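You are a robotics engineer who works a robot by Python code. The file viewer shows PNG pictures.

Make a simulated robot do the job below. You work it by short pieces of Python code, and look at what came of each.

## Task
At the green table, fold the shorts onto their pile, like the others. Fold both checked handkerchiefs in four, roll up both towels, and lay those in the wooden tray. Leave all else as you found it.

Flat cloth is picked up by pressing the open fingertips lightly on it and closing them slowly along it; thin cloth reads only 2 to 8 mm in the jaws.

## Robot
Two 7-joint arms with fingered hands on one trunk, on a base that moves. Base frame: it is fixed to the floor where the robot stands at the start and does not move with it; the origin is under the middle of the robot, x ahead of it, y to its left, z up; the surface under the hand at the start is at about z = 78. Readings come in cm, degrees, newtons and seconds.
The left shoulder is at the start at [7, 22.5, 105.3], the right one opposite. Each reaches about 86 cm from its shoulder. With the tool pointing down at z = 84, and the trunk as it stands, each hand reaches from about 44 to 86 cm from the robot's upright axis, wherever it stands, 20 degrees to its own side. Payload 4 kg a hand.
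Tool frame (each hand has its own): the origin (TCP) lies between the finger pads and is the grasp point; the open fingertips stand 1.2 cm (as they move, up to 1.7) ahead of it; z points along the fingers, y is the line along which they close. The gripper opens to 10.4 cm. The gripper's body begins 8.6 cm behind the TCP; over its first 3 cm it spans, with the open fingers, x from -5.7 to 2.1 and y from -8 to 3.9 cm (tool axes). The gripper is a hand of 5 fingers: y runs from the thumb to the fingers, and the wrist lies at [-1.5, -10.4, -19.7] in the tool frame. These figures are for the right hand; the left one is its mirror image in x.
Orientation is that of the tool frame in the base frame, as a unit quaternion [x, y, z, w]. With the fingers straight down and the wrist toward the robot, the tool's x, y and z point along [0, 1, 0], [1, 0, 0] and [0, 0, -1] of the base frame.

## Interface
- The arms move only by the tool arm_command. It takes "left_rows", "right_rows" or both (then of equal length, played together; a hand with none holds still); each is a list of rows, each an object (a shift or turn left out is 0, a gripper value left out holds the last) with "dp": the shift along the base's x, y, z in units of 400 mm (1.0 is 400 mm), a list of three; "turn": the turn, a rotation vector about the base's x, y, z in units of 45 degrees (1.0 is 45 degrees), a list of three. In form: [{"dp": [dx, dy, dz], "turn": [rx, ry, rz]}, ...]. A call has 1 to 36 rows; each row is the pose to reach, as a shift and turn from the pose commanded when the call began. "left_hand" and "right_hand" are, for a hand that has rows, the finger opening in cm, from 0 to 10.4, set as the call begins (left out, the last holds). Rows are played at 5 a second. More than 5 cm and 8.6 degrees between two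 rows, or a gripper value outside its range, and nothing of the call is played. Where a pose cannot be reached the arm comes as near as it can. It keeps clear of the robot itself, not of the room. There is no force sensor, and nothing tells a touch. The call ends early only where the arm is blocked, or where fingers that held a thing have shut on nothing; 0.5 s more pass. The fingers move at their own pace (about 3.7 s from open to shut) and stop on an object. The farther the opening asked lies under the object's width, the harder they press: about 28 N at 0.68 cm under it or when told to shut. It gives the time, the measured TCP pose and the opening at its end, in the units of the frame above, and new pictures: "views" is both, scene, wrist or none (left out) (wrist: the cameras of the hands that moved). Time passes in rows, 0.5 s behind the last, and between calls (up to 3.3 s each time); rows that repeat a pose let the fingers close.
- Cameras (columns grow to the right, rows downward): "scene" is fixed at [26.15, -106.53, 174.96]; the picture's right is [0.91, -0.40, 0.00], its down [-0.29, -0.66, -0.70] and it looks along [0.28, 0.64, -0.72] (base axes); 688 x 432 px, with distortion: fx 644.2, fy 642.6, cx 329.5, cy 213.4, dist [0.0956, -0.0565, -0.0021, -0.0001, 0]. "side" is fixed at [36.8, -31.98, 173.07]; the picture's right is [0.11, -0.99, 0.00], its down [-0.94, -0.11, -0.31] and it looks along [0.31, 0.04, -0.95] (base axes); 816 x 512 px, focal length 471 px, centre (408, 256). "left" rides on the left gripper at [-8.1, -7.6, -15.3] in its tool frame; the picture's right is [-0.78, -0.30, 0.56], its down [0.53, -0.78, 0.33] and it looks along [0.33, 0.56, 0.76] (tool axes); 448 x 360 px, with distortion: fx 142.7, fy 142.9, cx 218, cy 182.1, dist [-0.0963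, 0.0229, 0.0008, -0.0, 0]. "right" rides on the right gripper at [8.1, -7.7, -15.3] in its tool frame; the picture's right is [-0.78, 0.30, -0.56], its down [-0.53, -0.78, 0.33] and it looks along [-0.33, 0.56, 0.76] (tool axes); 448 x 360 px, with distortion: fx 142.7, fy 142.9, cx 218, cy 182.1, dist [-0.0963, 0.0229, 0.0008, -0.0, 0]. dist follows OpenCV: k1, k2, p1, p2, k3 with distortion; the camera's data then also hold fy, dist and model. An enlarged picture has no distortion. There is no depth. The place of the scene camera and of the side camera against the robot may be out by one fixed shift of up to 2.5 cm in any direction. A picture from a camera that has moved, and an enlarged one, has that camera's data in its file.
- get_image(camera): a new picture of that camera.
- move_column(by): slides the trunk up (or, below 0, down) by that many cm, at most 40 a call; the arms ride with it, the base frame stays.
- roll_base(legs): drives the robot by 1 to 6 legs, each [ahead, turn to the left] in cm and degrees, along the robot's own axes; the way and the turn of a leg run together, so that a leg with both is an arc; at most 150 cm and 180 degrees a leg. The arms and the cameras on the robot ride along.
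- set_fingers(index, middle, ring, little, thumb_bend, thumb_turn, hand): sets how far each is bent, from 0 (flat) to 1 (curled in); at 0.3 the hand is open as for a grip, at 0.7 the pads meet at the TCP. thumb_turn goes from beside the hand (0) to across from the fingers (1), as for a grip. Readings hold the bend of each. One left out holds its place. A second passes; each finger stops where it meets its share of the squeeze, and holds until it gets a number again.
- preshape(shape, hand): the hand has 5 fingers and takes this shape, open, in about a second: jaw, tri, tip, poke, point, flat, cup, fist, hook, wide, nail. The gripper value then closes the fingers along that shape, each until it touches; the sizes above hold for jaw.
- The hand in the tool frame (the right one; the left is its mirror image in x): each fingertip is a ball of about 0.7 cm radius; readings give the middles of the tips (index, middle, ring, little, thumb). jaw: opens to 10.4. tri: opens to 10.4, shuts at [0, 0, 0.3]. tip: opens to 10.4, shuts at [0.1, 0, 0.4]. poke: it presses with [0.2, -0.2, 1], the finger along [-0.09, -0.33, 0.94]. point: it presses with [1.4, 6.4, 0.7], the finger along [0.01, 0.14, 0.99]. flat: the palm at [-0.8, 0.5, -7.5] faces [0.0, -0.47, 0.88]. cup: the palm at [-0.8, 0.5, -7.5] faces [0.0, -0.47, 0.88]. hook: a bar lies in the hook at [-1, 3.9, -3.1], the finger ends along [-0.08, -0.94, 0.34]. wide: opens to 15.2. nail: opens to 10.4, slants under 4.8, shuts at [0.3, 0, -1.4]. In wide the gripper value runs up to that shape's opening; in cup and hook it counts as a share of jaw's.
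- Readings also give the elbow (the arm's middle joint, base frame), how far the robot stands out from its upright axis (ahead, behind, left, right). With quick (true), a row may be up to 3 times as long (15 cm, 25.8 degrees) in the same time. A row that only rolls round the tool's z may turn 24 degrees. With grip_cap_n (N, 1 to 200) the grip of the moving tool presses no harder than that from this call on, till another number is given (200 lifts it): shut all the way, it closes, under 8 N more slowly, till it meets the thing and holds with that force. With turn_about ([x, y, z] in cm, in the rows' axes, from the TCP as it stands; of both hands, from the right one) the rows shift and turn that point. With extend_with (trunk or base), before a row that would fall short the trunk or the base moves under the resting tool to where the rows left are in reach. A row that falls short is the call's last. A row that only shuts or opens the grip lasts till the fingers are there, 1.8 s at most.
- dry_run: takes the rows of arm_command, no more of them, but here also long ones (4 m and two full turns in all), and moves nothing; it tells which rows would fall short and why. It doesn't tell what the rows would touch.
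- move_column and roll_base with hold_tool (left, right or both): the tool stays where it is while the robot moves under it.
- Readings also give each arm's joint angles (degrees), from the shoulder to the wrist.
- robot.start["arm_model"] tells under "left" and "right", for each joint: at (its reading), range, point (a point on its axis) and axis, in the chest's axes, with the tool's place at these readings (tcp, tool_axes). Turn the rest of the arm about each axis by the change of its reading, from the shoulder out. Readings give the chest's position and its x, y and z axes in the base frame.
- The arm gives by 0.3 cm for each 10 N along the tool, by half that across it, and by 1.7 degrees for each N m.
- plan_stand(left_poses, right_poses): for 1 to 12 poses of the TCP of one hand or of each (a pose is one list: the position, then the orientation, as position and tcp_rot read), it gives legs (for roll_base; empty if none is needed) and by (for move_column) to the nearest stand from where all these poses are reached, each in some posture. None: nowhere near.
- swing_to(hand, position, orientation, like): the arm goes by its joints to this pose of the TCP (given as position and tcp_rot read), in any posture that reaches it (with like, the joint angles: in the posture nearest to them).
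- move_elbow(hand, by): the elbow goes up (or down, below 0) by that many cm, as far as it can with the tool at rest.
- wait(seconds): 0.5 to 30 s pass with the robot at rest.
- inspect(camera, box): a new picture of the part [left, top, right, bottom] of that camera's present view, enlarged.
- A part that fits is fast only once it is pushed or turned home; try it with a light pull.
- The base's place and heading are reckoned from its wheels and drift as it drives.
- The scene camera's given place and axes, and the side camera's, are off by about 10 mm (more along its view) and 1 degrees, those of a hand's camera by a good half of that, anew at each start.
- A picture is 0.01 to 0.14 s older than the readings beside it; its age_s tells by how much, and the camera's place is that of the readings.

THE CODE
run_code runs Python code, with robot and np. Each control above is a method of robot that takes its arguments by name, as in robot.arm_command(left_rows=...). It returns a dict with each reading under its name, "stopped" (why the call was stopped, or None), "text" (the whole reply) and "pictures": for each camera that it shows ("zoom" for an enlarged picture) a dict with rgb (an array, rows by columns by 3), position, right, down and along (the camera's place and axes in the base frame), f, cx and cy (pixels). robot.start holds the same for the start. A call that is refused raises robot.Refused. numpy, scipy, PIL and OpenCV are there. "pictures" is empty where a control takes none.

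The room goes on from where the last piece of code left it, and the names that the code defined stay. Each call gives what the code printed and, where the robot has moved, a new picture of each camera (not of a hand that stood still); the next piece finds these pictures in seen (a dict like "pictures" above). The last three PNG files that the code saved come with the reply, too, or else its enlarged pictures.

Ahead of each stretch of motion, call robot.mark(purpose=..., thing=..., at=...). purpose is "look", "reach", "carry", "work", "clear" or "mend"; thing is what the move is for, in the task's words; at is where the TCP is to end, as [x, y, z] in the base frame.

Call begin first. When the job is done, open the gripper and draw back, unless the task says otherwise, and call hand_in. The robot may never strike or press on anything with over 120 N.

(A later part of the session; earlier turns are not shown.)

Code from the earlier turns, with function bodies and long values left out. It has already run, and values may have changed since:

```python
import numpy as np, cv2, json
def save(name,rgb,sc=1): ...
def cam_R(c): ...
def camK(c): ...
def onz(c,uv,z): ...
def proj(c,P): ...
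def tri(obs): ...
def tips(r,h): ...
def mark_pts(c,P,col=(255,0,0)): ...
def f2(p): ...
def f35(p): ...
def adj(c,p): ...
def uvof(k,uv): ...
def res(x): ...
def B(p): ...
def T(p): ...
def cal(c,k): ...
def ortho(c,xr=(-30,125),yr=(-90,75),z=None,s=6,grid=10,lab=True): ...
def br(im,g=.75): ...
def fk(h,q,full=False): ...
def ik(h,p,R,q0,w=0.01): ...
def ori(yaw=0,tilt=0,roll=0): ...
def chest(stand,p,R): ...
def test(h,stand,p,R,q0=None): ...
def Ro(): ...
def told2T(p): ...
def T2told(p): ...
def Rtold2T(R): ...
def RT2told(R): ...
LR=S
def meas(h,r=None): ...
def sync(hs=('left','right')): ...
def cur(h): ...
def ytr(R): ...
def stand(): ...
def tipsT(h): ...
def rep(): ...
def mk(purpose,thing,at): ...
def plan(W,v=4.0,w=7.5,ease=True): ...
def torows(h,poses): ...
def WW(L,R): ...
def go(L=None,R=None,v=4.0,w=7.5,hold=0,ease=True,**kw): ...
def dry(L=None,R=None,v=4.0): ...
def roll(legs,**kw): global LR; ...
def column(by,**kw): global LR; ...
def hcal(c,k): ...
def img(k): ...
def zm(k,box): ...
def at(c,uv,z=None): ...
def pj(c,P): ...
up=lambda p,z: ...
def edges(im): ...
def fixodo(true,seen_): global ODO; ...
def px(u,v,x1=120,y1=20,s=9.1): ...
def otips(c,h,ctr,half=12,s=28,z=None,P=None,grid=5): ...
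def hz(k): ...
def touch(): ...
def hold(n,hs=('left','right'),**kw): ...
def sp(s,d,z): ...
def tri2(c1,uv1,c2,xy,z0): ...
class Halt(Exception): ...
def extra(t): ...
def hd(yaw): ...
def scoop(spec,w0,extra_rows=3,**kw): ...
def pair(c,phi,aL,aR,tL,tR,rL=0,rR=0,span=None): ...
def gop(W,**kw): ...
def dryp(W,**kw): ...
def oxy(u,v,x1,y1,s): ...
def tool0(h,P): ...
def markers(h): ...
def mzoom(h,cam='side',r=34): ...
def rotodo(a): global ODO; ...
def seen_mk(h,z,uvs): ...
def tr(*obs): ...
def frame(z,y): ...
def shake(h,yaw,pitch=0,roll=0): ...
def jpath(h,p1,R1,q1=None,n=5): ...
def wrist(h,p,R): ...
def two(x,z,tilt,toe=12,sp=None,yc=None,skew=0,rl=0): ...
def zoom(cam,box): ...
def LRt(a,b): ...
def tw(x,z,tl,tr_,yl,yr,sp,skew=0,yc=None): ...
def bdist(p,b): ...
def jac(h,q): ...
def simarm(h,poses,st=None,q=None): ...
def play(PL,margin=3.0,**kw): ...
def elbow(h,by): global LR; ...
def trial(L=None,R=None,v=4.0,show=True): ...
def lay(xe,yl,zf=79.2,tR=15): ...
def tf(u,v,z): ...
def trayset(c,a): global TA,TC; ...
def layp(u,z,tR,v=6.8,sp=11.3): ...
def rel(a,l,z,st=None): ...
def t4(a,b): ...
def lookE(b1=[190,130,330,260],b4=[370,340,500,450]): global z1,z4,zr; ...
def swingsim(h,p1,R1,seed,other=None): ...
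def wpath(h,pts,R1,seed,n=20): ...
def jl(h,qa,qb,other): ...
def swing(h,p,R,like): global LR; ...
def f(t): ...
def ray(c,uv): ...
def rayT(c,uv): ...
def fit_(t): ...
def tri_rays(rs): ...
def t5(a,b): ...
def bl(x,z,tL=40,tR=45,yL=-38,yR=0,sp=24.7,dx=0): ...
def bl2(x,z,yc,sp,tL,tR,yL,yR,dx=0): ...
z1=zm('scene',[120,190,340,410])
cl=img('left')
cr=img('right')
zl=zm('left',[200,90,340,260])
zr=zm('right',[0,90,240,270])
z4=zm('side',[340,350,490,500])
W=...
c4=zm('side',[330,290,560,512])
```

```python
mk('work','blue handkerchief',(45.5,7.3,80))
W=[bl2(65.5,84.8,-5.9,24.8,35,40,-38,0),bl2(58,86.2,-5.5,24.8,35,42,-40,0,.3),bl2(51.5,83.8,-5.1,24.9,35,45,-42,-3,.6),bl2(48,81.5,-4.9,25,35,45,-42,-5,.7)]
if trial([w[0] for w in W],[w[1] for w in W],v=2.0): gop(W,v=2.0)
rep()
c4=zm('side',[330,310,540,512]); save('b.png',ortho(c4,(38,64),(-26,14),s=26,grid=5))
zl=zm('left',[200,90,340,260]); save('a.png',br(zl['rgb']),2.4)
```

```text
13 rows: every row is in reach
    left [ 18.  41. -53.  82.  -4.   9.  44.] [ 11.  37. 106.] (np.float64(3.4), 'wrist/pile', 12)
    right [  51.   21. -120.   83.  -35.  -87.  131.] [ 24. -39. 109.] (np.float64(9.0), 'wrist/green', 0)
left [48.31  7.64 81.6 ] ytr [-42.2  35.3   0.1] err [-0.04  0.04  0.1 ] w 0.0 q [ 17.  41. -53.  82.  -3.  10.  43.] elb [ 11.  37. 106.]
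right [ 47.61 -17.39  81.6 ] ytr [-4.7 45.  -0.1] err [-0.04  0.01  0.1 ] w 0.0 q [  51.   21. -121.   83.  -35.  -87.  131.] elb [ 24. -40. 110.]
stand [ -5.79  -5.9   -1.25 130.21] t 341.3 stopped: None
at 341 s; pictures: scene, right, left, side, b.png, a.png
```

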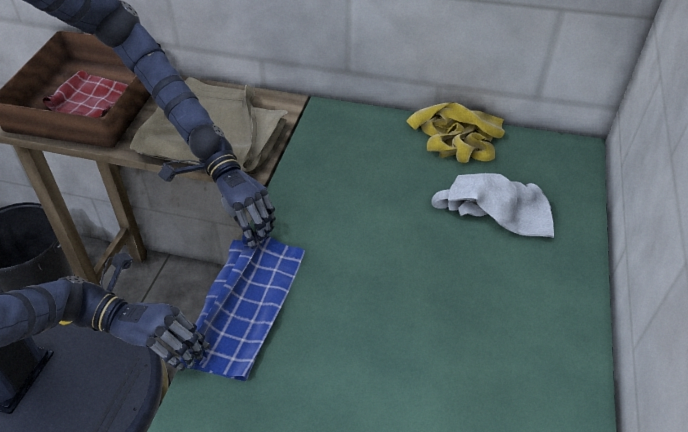

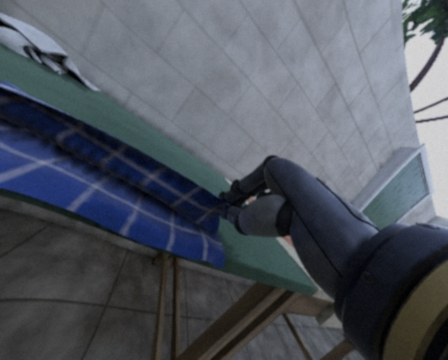

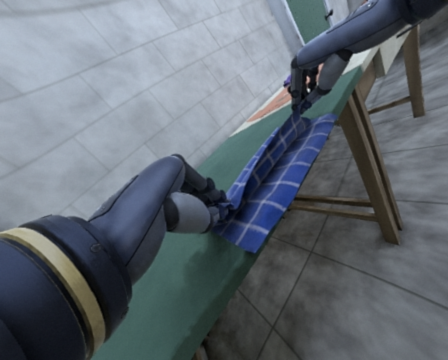

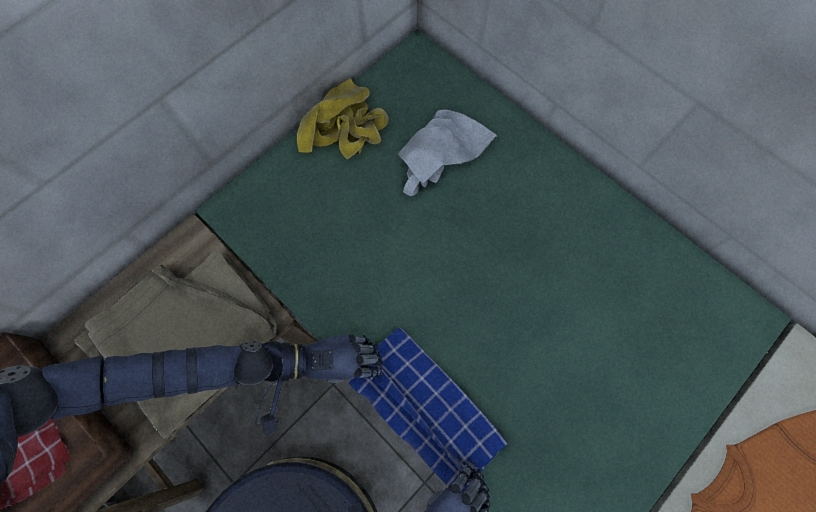

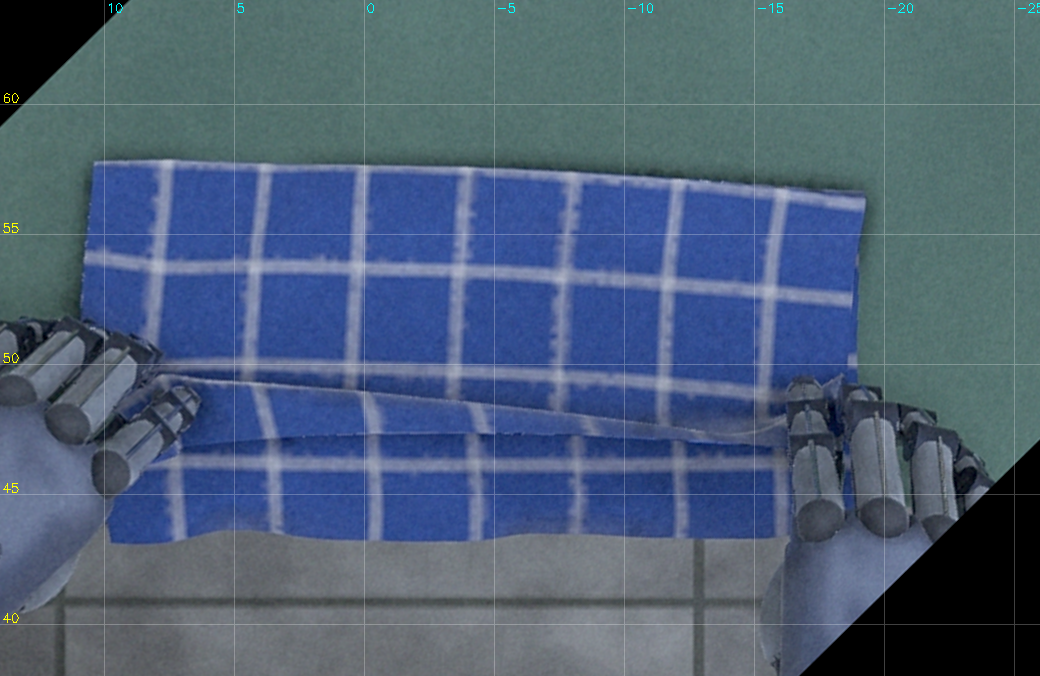

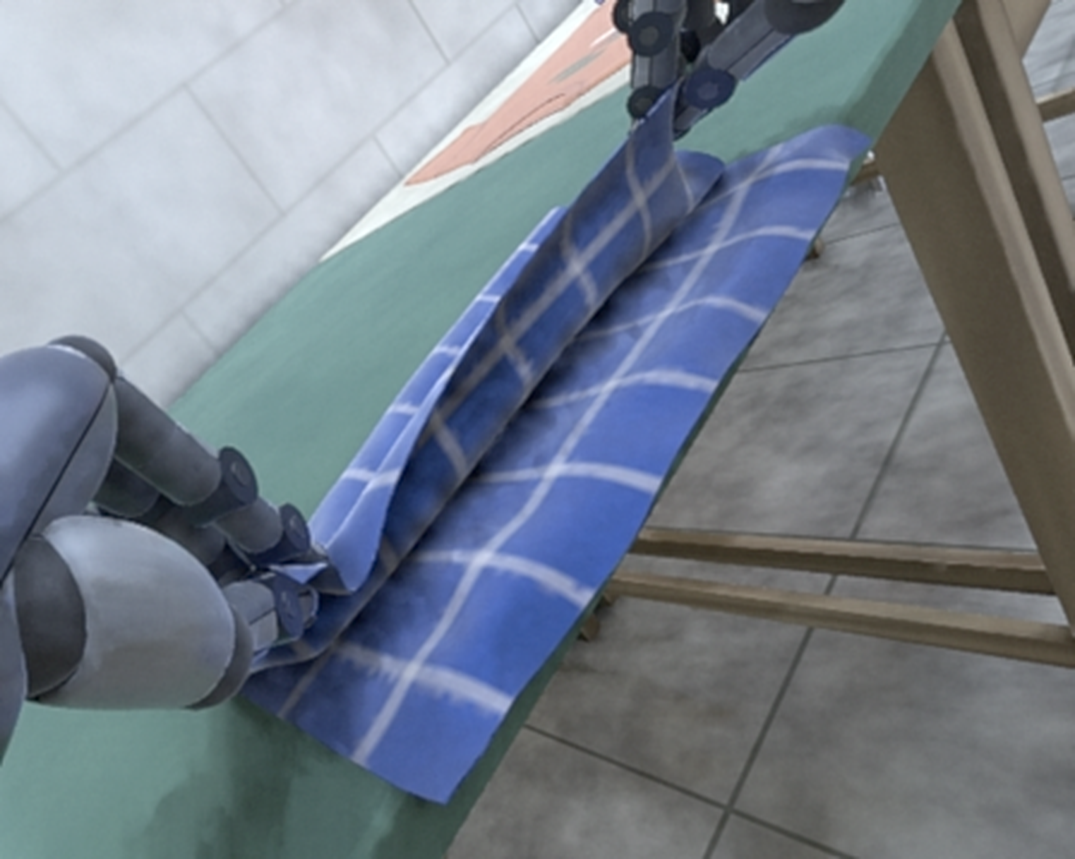

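```python
RLf=ori(-42,33); RRf=ori(-5,45)
go([((46.3,7.3,80.9),RLf),((44.7,7.1,80.2),RLf)],[((45.6,-17.7,80.8),RRf),((43.8,-17.9,79.9),RRf)],v=1.2,margin=2)
mk('clear','blue handkerchief',(39,7,82))
hold(3,lh=2.0,rh=2.0,margin=2)
go([((42,7.3,80.0),RLf),((39.5,7,80.5),RLf),((38.5,5,84),RLf)],[((41.5,-18.5,79.7),RRf),((39.5,-18.7,79.8),RRf),((38,-17.5,81),RRf)],v=1.6,margin=1.5)
rep()
c4=zm('side',[330,310,540,512]); save('b.png',ortho(c4,(38,64),(-26,14),s=26,grid=5))
z1=zm('scene',[140,210,340,400]); save('a.png',br(z1['rgb']),1.7)
```

```text
left [38.44  5.08 84.05] ytr [-42.1  33.2  -0. ] err [-0.06  0.08  0.05] w 2.12 q [ -1.  45. -43. 105.  -5.  -3.  37.] elb [  3.  39. 106.]
right [ 37.97 -17.44  81.07] ytr [-4.8 44.9 -0.1] err [-0.03  0.06  0.07] w 2.09 q [  40.   26. -118.   94.  -46.  -96.  125.] elb [ 19. -42. 106.]
stand [ -5.79  -5.88  -1.25 130.14] t 346.1 stopped: None
at 346 s; pictures: scene, right, left, side, b.png, a.png
```

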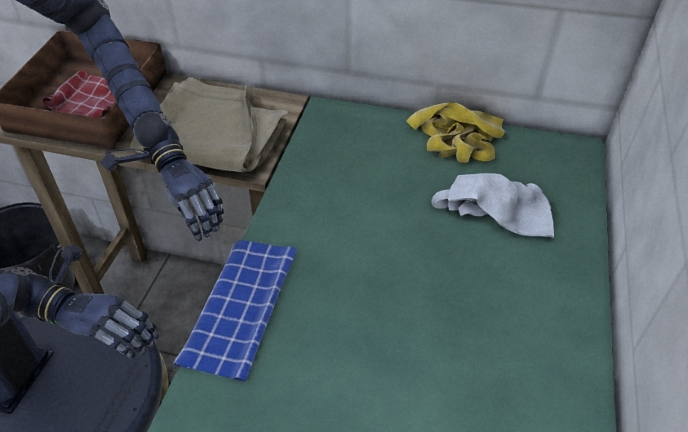

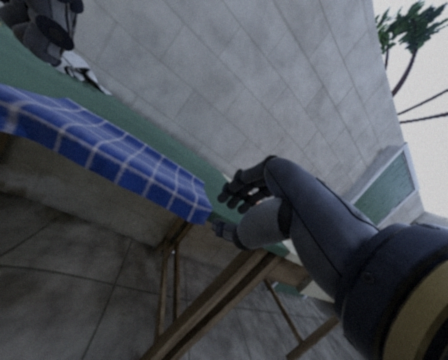

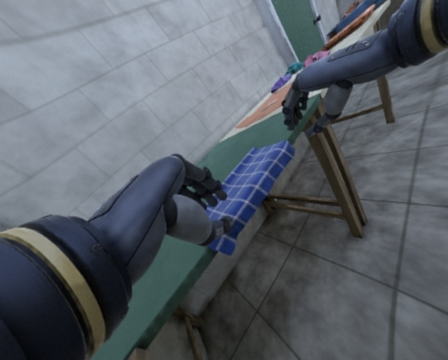

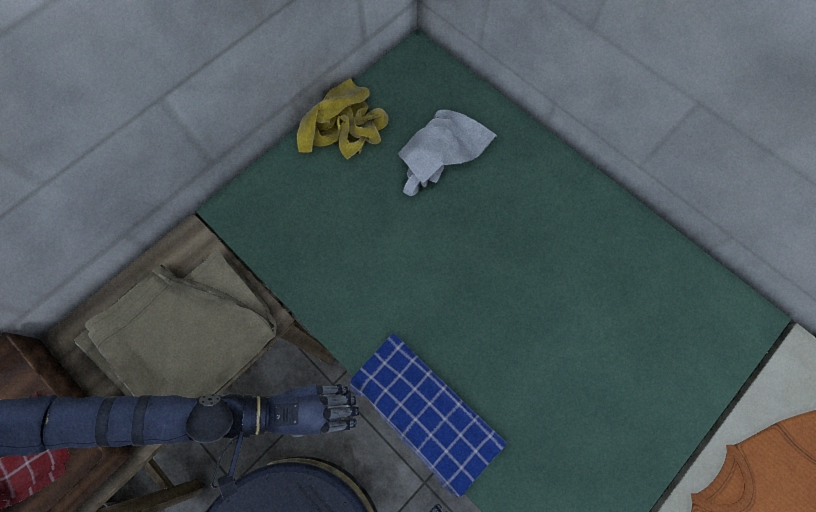

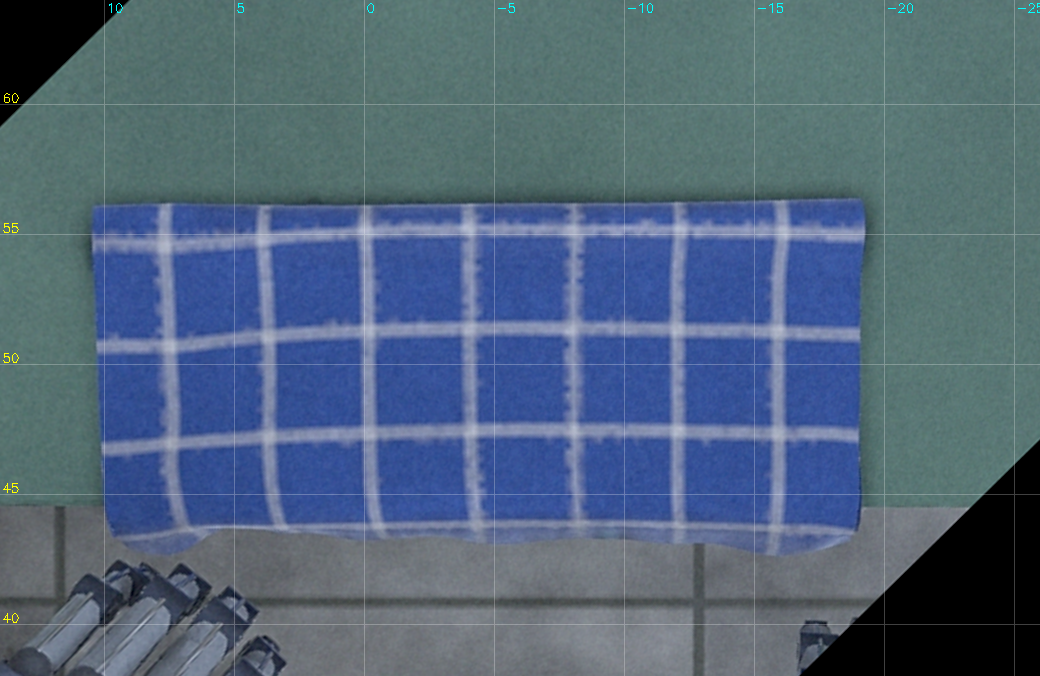

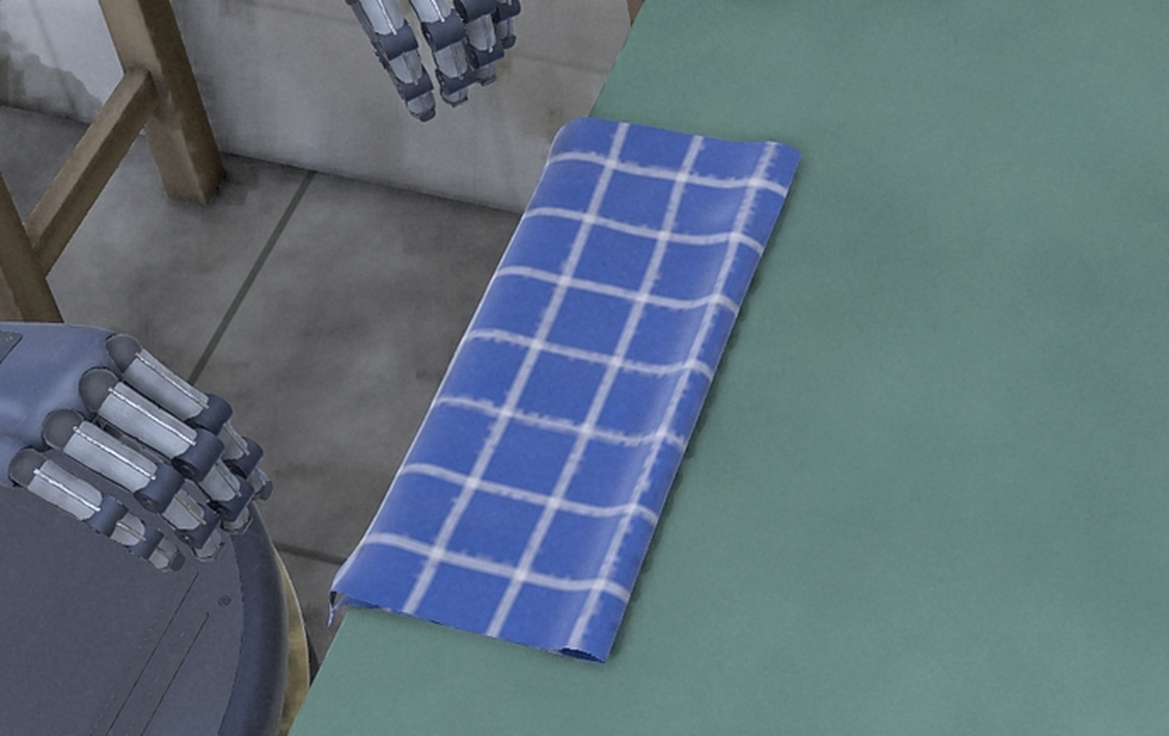

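```python
YM=-4.4
Ls=[((44,3,89),ori(-52,20)),((54.3,YM,90.5),ori(-75,0,1.5))]
Rs=[((37.5,-12,83),ori(-2,60)),((38,YM,84.5),ori(0,78))]
trial(Ls,Rs)
trial([((42,3,89),ori(-30,10)),((54.3,YM,90.5),ori(-75,0,1.5))],Rs)
```

```text
8 rows: every row is in reach
    left [ 101.    3. -147.   70.   36.   25.   73.] [ 34.  16. 135.] (np.float64(9.6), 'wrist/pile', 0)
    right [  31.   -1. -122.   55.  -66. -111.  131.] [ 17. -27. 101.] (np.float64(19.5), 'cam/pile', 7)
11 rows: every row is in reach
    left [ 60.  21. -74.  67.  84. -52. -40.] [ 29.  26. 115.] (np.float64(9.7), 'wrist/pile', 0)
    right [  31.   -1. -122.   55.  -66. -111.  131.] [ 17. -27. 101.] (np.float64(19.5), 'cam/pile', 10)
at 346 s; pictures: scene, side
```

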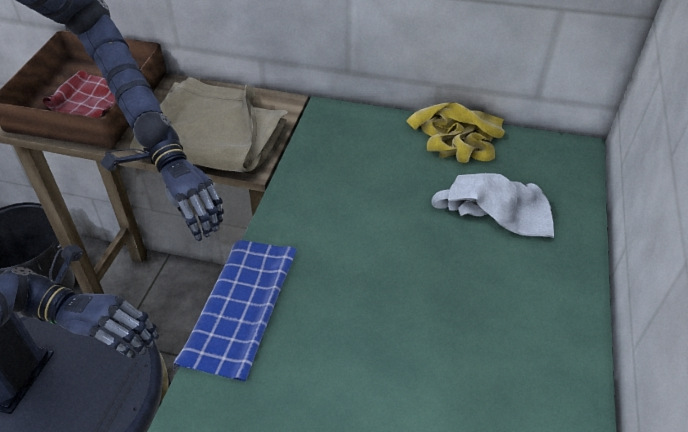

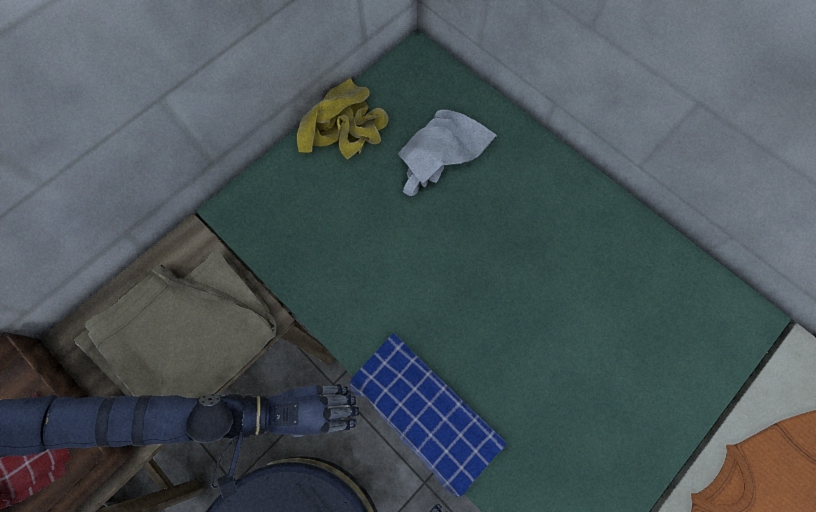

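```python
mk('reach','blue handkerchief',(43.65,YM,78.5))
go([((42,3,89),ori(-30,10)),((54.3,YM,90.5),ori(-75,0,1.5))],Rs,lh=3.0,rh=5.5)
column(-7); rep(); print(tipsT('right'))
zr=zm('right',[60,100,280,290]); save('a.png',br(zr['rgb']),2.4)
zl=zm('left',[170,120,400,320]); save('b.png',br(zl['rgb']),2.4)
```

```text
elbow right off forecast by [-4.3 -2.  -2. ]
left [54.27 -4.4  83.69] ytr [-75.1   0.2   1.4] err [0. 0. 0.] w 3.06 q [ 60.  22. -73.  67.  84. -52. -40.] elb [ 29.  26. 108.]
right [37.98 -4.48 77.63] ytr [ 0.2 77.9 -0.2] err [0. 0. 0.] w 5.4 q [  22.    3. -101.   56.  -87. -100.  128.] elb [ 13. -29.  92.]
stand [ -5.83  -5.91  -1.25 123.16] t 350.8 stopped: None
[[39.1  -3.83 80.92]
 [39.1  -5.5  80.98]
 [38.79 -7.23 81.09]
 [37.52 -8.66 81.51]
 [37.59 -4.44 74.11]]
at 351 s; pictures: scene, right, left, side, a.png, b.png
```

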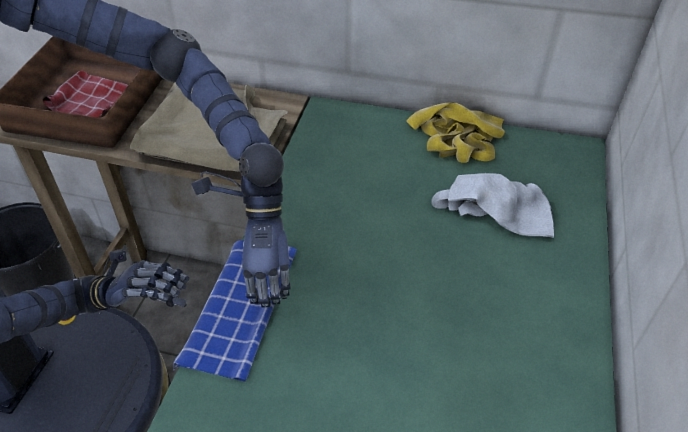

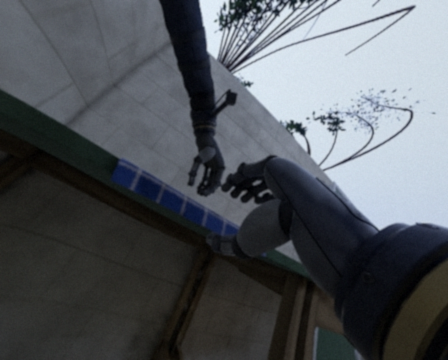

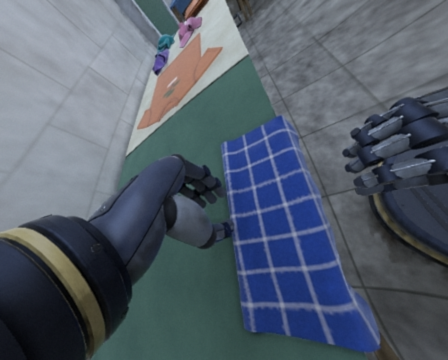

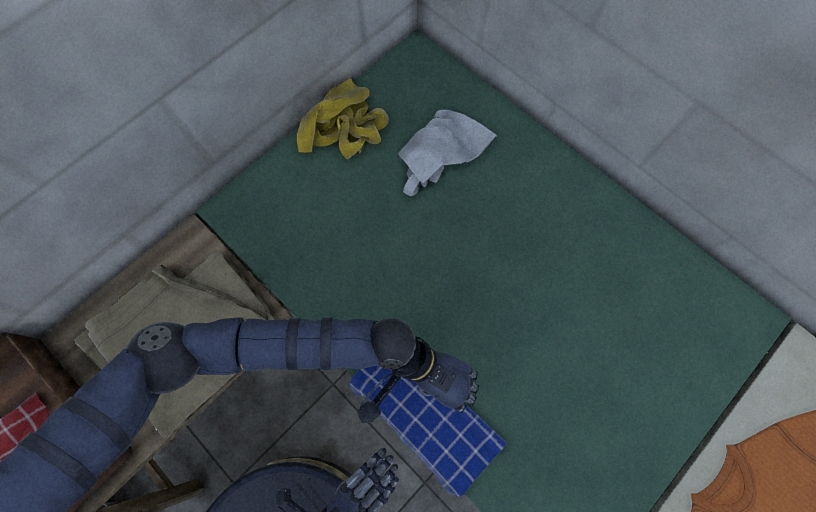

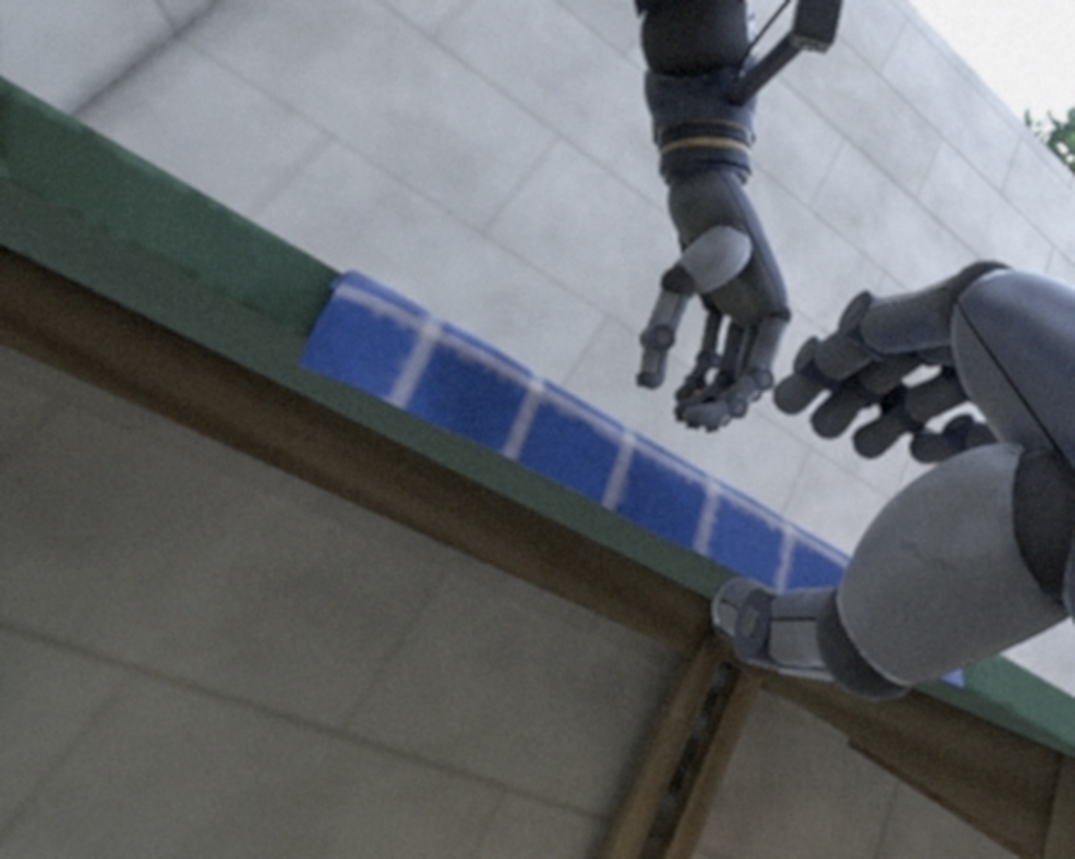

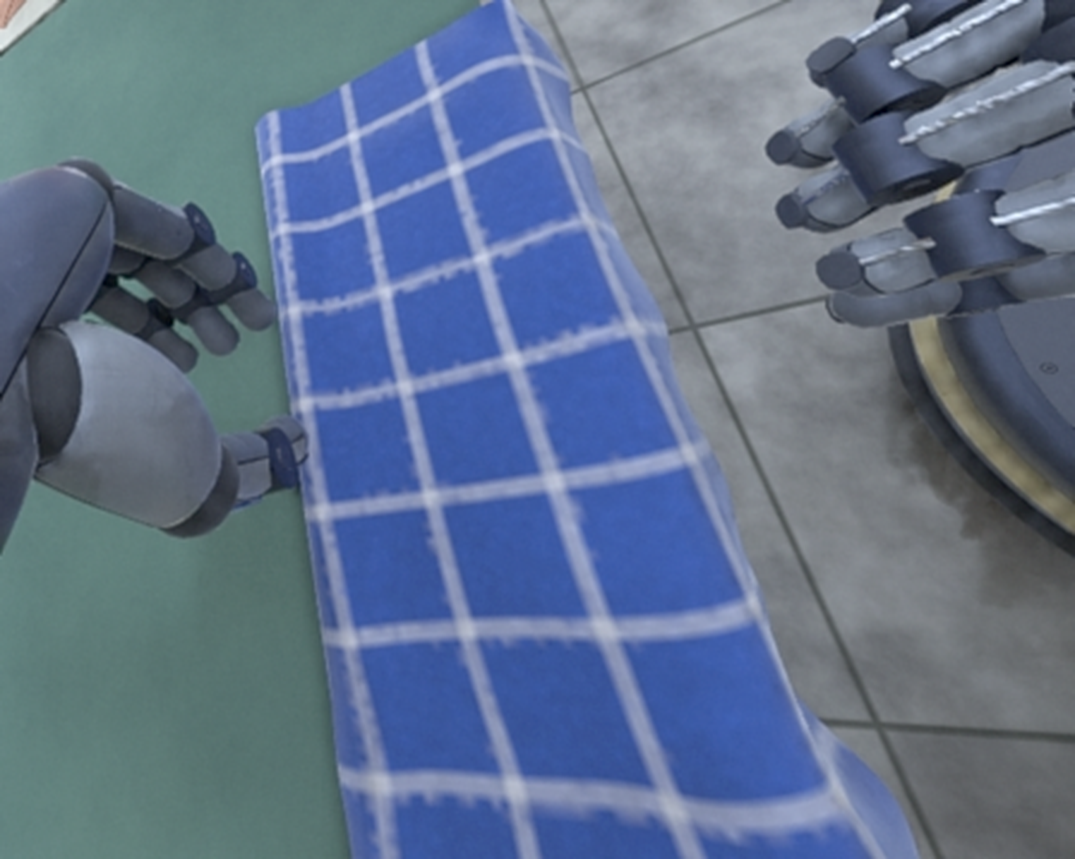

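```python
def t6(a,b): return tr((zr,(a[0]/2.4,a[1]/2.4)),(zl,(b[0]/2.4,b[1]/2.4)))
print('edge mid');t6((700,551),(666,328))
print('line7 mid');t6((714,490),(632,326))
print('edge +4');t6((609,506),(712,450))
print('edge -4');t6((781,586),(612,222))
# lower rim of the table's front face
o_,d_=rayT(zr,(0/2.4,178/2.4)); print(o_+d_*(44.55-o_[0])/d_[0]); o_,d_=rayT(zr,(0/2.4,78/2.4)); print(o_+d_*(44.55-o_[0])/d_[0])
```

```text
edge mid
[42.82 -4.91 75.33] [0.07 0.07]
line7 mid
[43.78 -4.7  77.69] [0.12 0.12]
edge +4
[43.   -1.02 75.27] [0.18 0.18]
edge -4
[43.1  -8.97 75.65] [0.07 0.07]
[44.55 17.4  75.68]
[44.55 19.13 78.01]
at 351 s; pictures: none, as the robot has not moved
```

```python
YM=-4.85; Ro_=ori(0,78); Lo_=ori(-75,0,1.5)
go([((54.3,YM,82),Lo_),((54.3,YM,80.6),Lo_)],[((41.5,YM,77.4),Ro_),((44.05,YM,77.45),Ro_)],v=1.4)
PL={'right':[(np.array([44.05-.4*a,YM,77.45+1.1*a]),Ro_) for a in np.r_[np.linspace(.15,1,7),1,1,1]],
    'left':[(np.array([54.3,YM,80.6-1.4*a]),Lo_) for a in np.r_[np.linspace(.15,1,7),1,1,1]]}
play(PL,rh=0); rep()
zr=zm('right',[100,110,290,290]); save('a.png',br(zr['rgb']),2.4)
zl=zm('left',[170,120,400,320]); save('b.png',br(zl['rgb']),2.4)
```

```text
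left [54.26 -4.86 79.28] ytr [-75.1   0.2   1.4] err [-0.04 -0.01  0.08] w 2.99 q [ 56.  18. -73.  60.  84. -49. -46.] elb [ 29.  24. 106.]
right [43.59 -4.77 78.56] ytr [ 0.1 77.9 -0.2] err [-0.06  0.08  0.01] w 0.43 q [ 26.   2. -98.  51. -85. -94. 132.] elb [ 15. -28.  93.]
stand [ -5.89  -5.91  -1.25 123.17] t 354.9 stopped: None
at 356 s; pictures: scene, right, left, side, a.png, b.png
```

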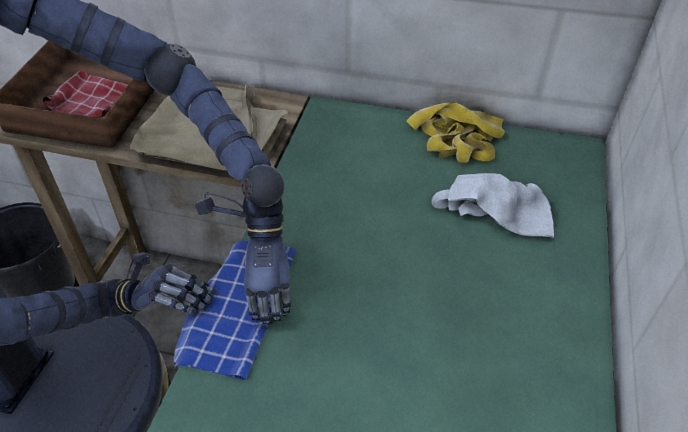

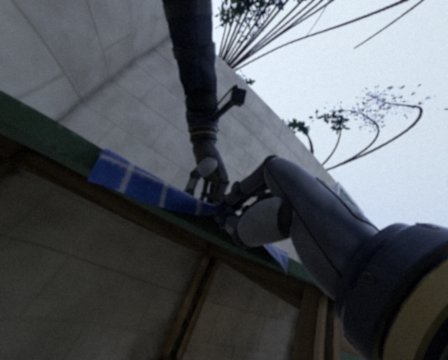

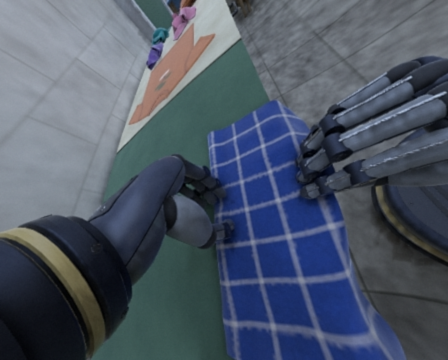

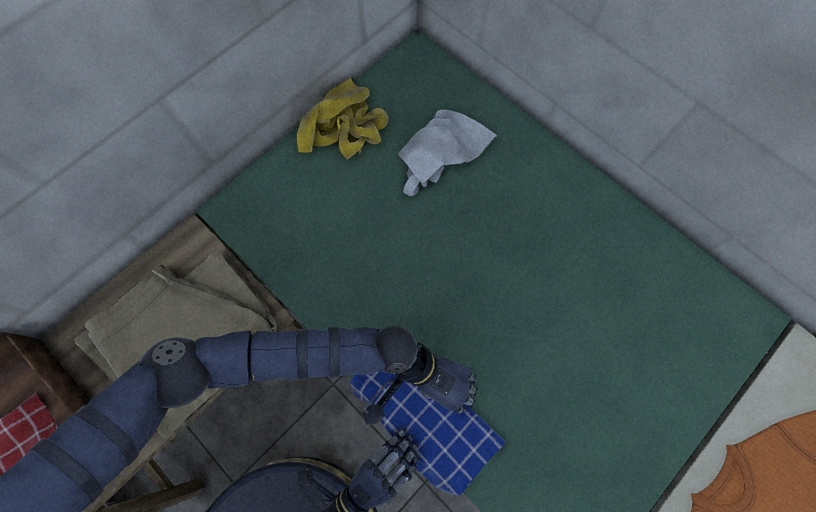

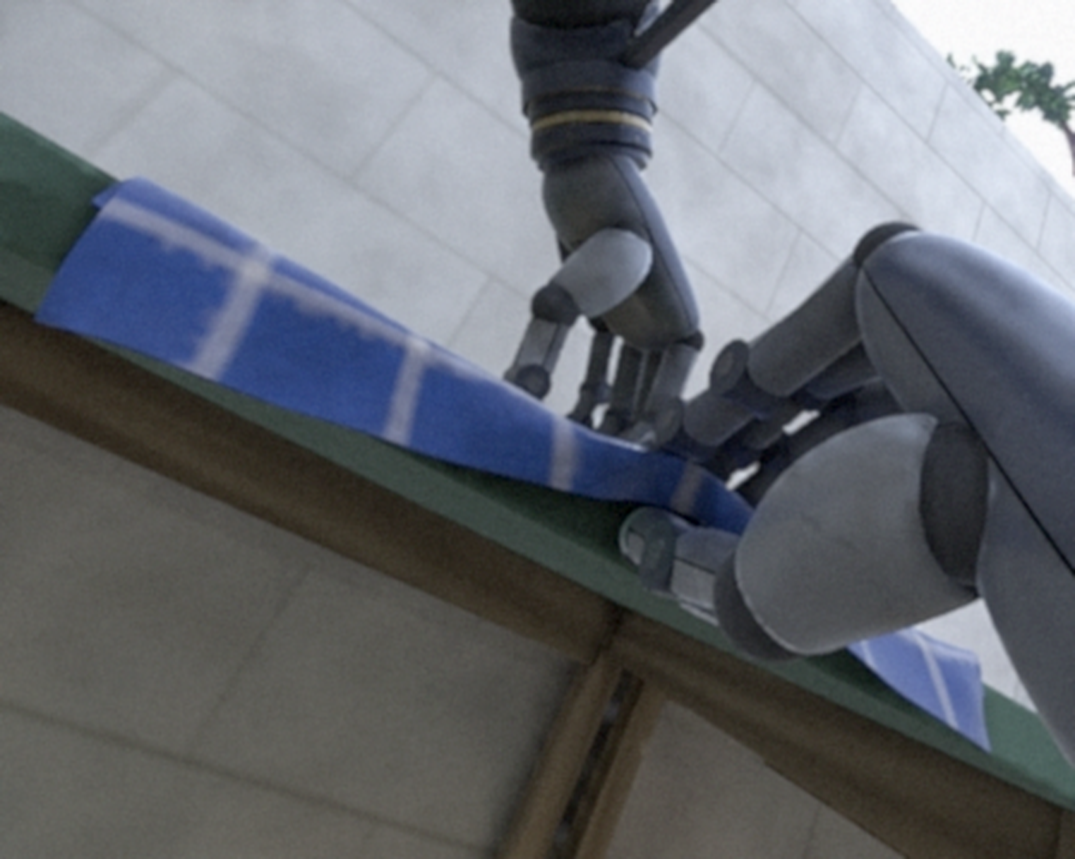

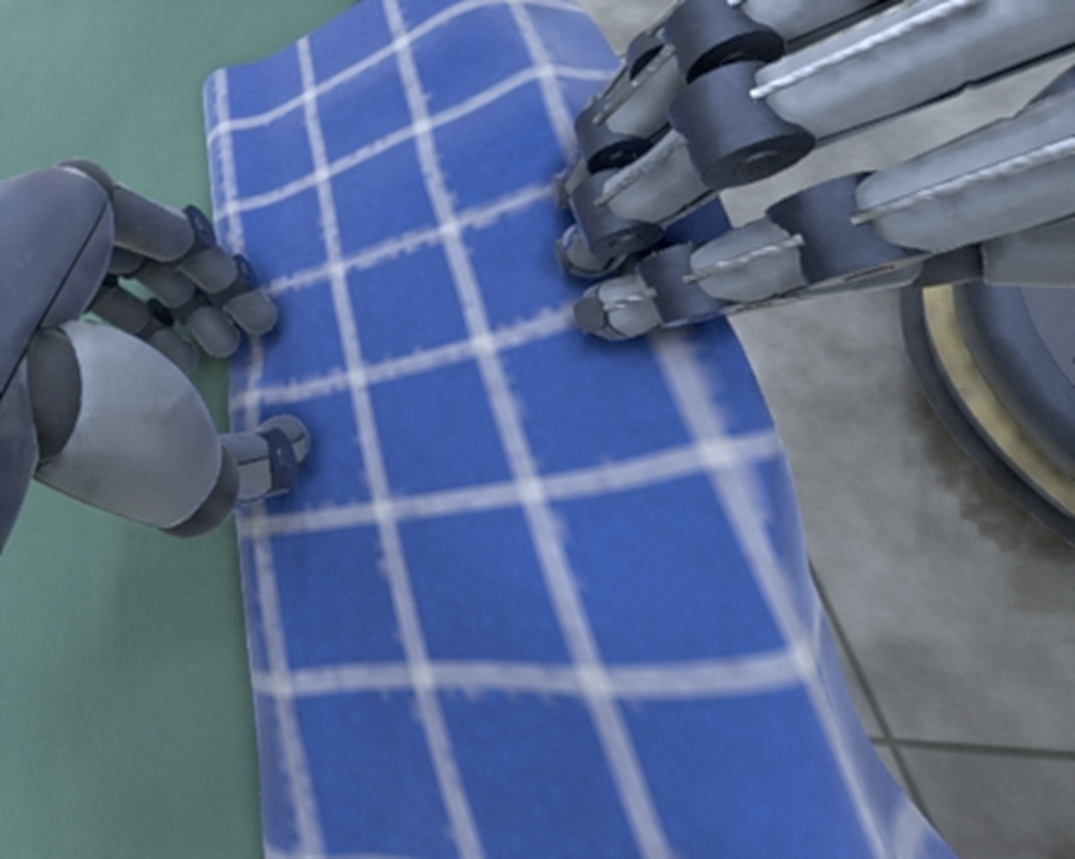

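```python
print(LR['text'][:1800]); print(tipsT('right'))
```

```text
clock: 354.9
left_position: [38.91, -38.35, 79.28]
left_tcp_rot: [0.978, -0.209, 0.012, 0.004]
left_gripper_width: 2.99
left_shape: jaw
left_bend: [0.59, 0.58, 0.59, 0.59, 0.58, 1.0]
left_fingertips: [[-0.67, 2.07, 0.41], [1.2, 2.21, 0.41], [2.86, 2.18, -0.02], [4.2, 2.46, -1.15], [0.0, -2.23, 0.33]]
left_joint angles: [56.2, 18.3, -72.7, 60.3, 84.4, -48.9, -45.5]
left_elbow: [37.49, 0.3, 105.9]
right_position: [30.68, -31.56, 78.56]
right_tcp_rot: [0.701, 0.336, 0.27, 0.568]
right_gripper_width: 0.43
right_shape: jaw
right_bend: [0.7, 0.71, 0.71, 0.72, 0.59, 1.0]
right_fingertips: [[0.61, 0.18, 0.36], [-1.06, 0.15, 0.43], [-2.74, 0.49, -0.07], [-4.18, 0.17, -1.21], [0.0, -2.12, 0.25]]
right_joint angles: [26.2, 2.1, -98.3, 51.3, -84.8, -94.5, 131.5]
right_elbow: [-6.2, -31.7, 93.4]
left joints allow a turn about the tool's z of: [40.0, -150.0]
right joints allow a turn about the tool's z of: [20.0, -220.0]
trunk travel left (down, up): [-72.7, 21.3]
robot x, y, heading: [-8.58, -1.4, -40.3]
stands out: [67.0, 27.0, 39.0, 31.0]
chest position: [-8.47, -1.27, 123.17]
chest axes: [[0.7611, -0.6487, 0.0007], [0.6487, 0.7611, 0.0001], [-0.0006, 0.0004, 1.0]]
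[[43.98 -4.16 78.66]
 [44.05 -5.83 78.62]
 [43.63 -7.51 79.06]
 [42.45 -8.95 78.99]
 [43.39 -4.78 76.43]]
at 356 s; pictures: none, as the robot has not moved
```

```python
PL={'right':[(np.array([43.3,YM,78.8]),Ro_)]*7,'left':[(np.array([54.3,YM,79.15]),Lo_)]*7}
play(PL,rh=0,lh=0); rep(); print(LR['right_bend'],LR['left_bend']); print(tipsT('right'))
zr=zm('right',[100,110,290,290]); save('a.png',br(zr['rgb']),2.4)
zl=zm('left',[170,120,400,320]); save('b.png',br(zl['rgb']),2.4)
```

```text
left [54.15 -4.84 79.29] ytr [-75.1  -0.    1.3] err [-0.15  0.01  0.14] w 0.0 q [ 56.  18. -73.  60.  84. -49. -45.] elb [ 29.  24. 106.]
right [43.35 -4.8  78.83] ytr [ 0.1 78.1  0.1] err [0.05 0.05 0.03] w 0.0 q [ 26.   3. -98.  53. -85. -95. 131.] elb [ 15. -28.  93.]
stand [ -5.91  -5.89  -1.25 123.16] t 358.4 stopped: None
[0.69, 0.71, 0.72, 0.72, 0.67, 1.0] [0.7, 0.71, 0.72, 0.72, 0.71, 1.0]
[[43.83 -4.21 79.04]
 [43.77 -5.79 78.88]
 [43.28 -7.57 78.81]
 [42.21 -8.98 79.24]
 [43.38 -4.76 78.09]]
at 358 s; pictures: scene, left, side, a.png, b.png
```

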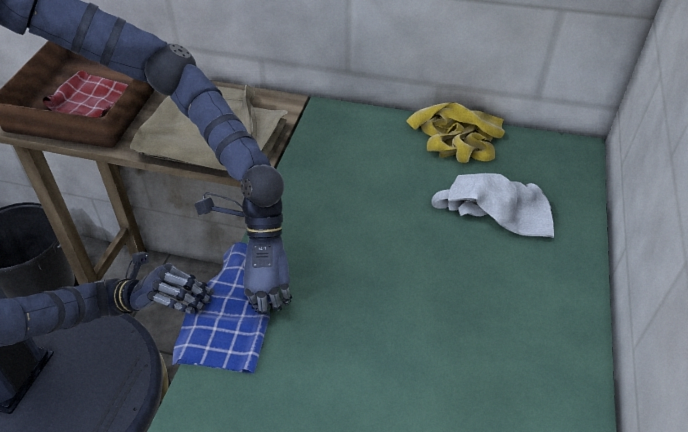

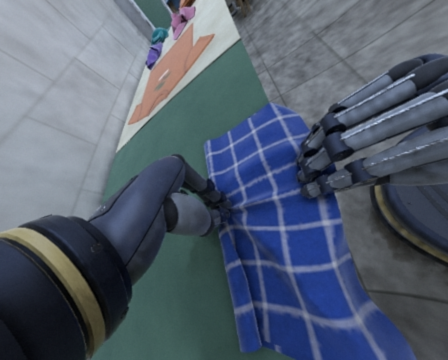

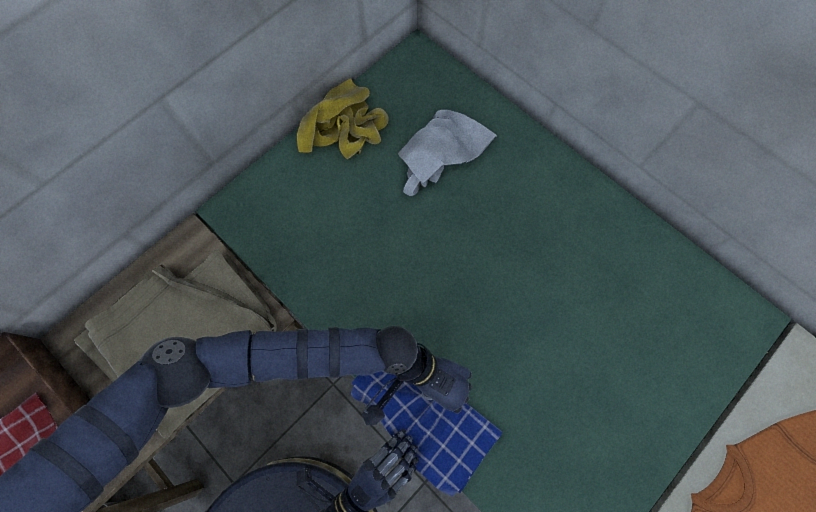

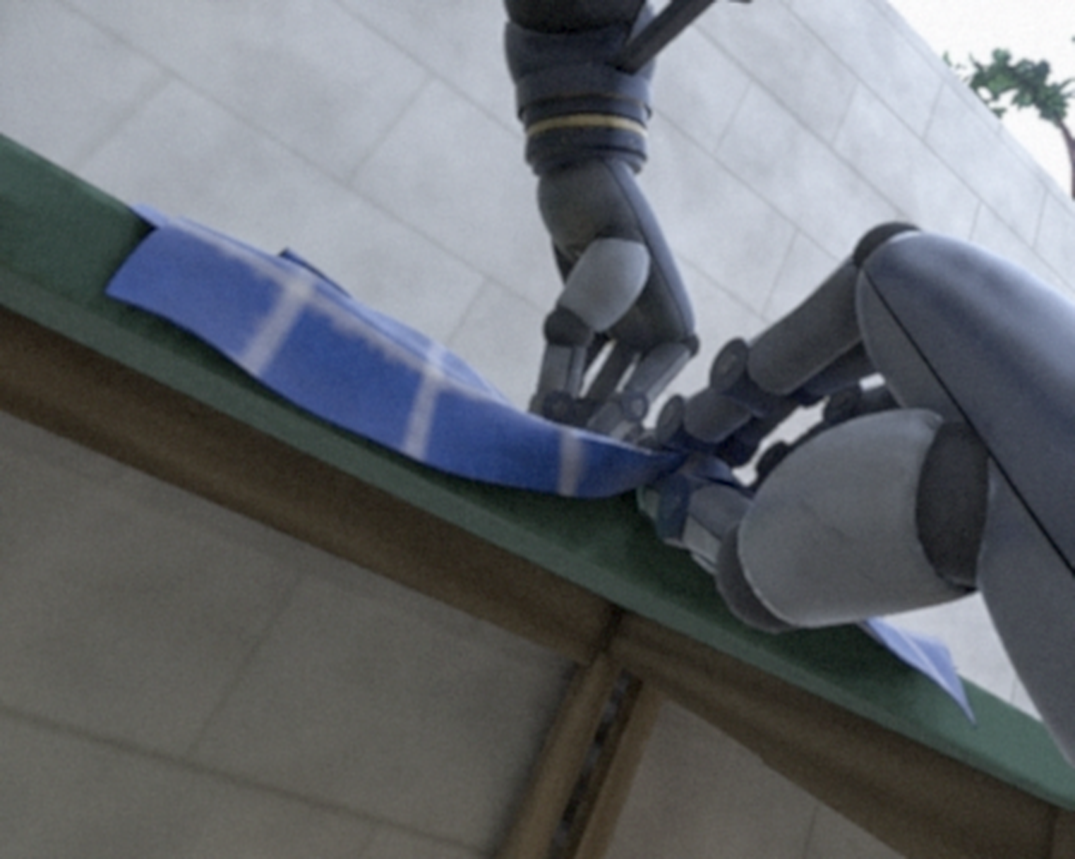

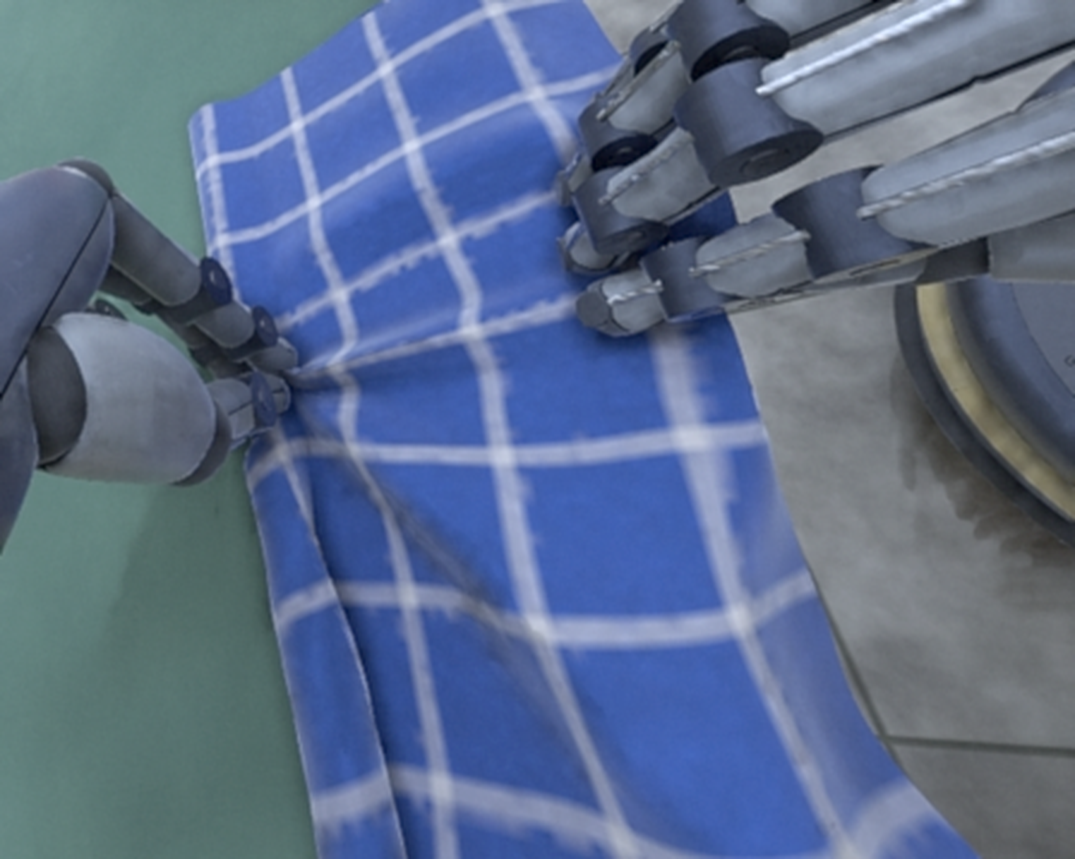

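```python
mk('work','blue handkerchief',(49.5,YM,104))
go([((54.25,YM,81),Lo_),((54.2,YM,84.5),Lo_)],[((43.3,YM,80.8),ori(0,76)),((43.35,YM,84.3),ori(0,66))],v=1.6)
rep()
zr=zm('right',[100,110,290,300]); save('a.png',br(zr['rgb']),2.4)
z1=zm('scene',[150,210,330,380]); save('b.png',br(z1['rgb']),1.6)
```

```text
left [54.08 -4.89 84.34] ytr [-75.1  -0.    1.3] err [-0.12 -0.04 -0.16] w 0.0 q [ 60.  21. -72.  68.  83. -53. -38.] elb [ 29.  26. 108.]
right [43.44 -4.83 84.25] ytr [-0.1 66.  -0.3] err [ 0.09  0.02 -0.05] w 0.0 q [ 30.  13. -95.  83. -74. -88. 111.] elb [ 17. -34.  95.]
stand [ -5.79  -5.91  -1.25 123.21] t 359.8 stopped: None
at 360 s; pictures: scene, right, left, side, a.png, b.png
```

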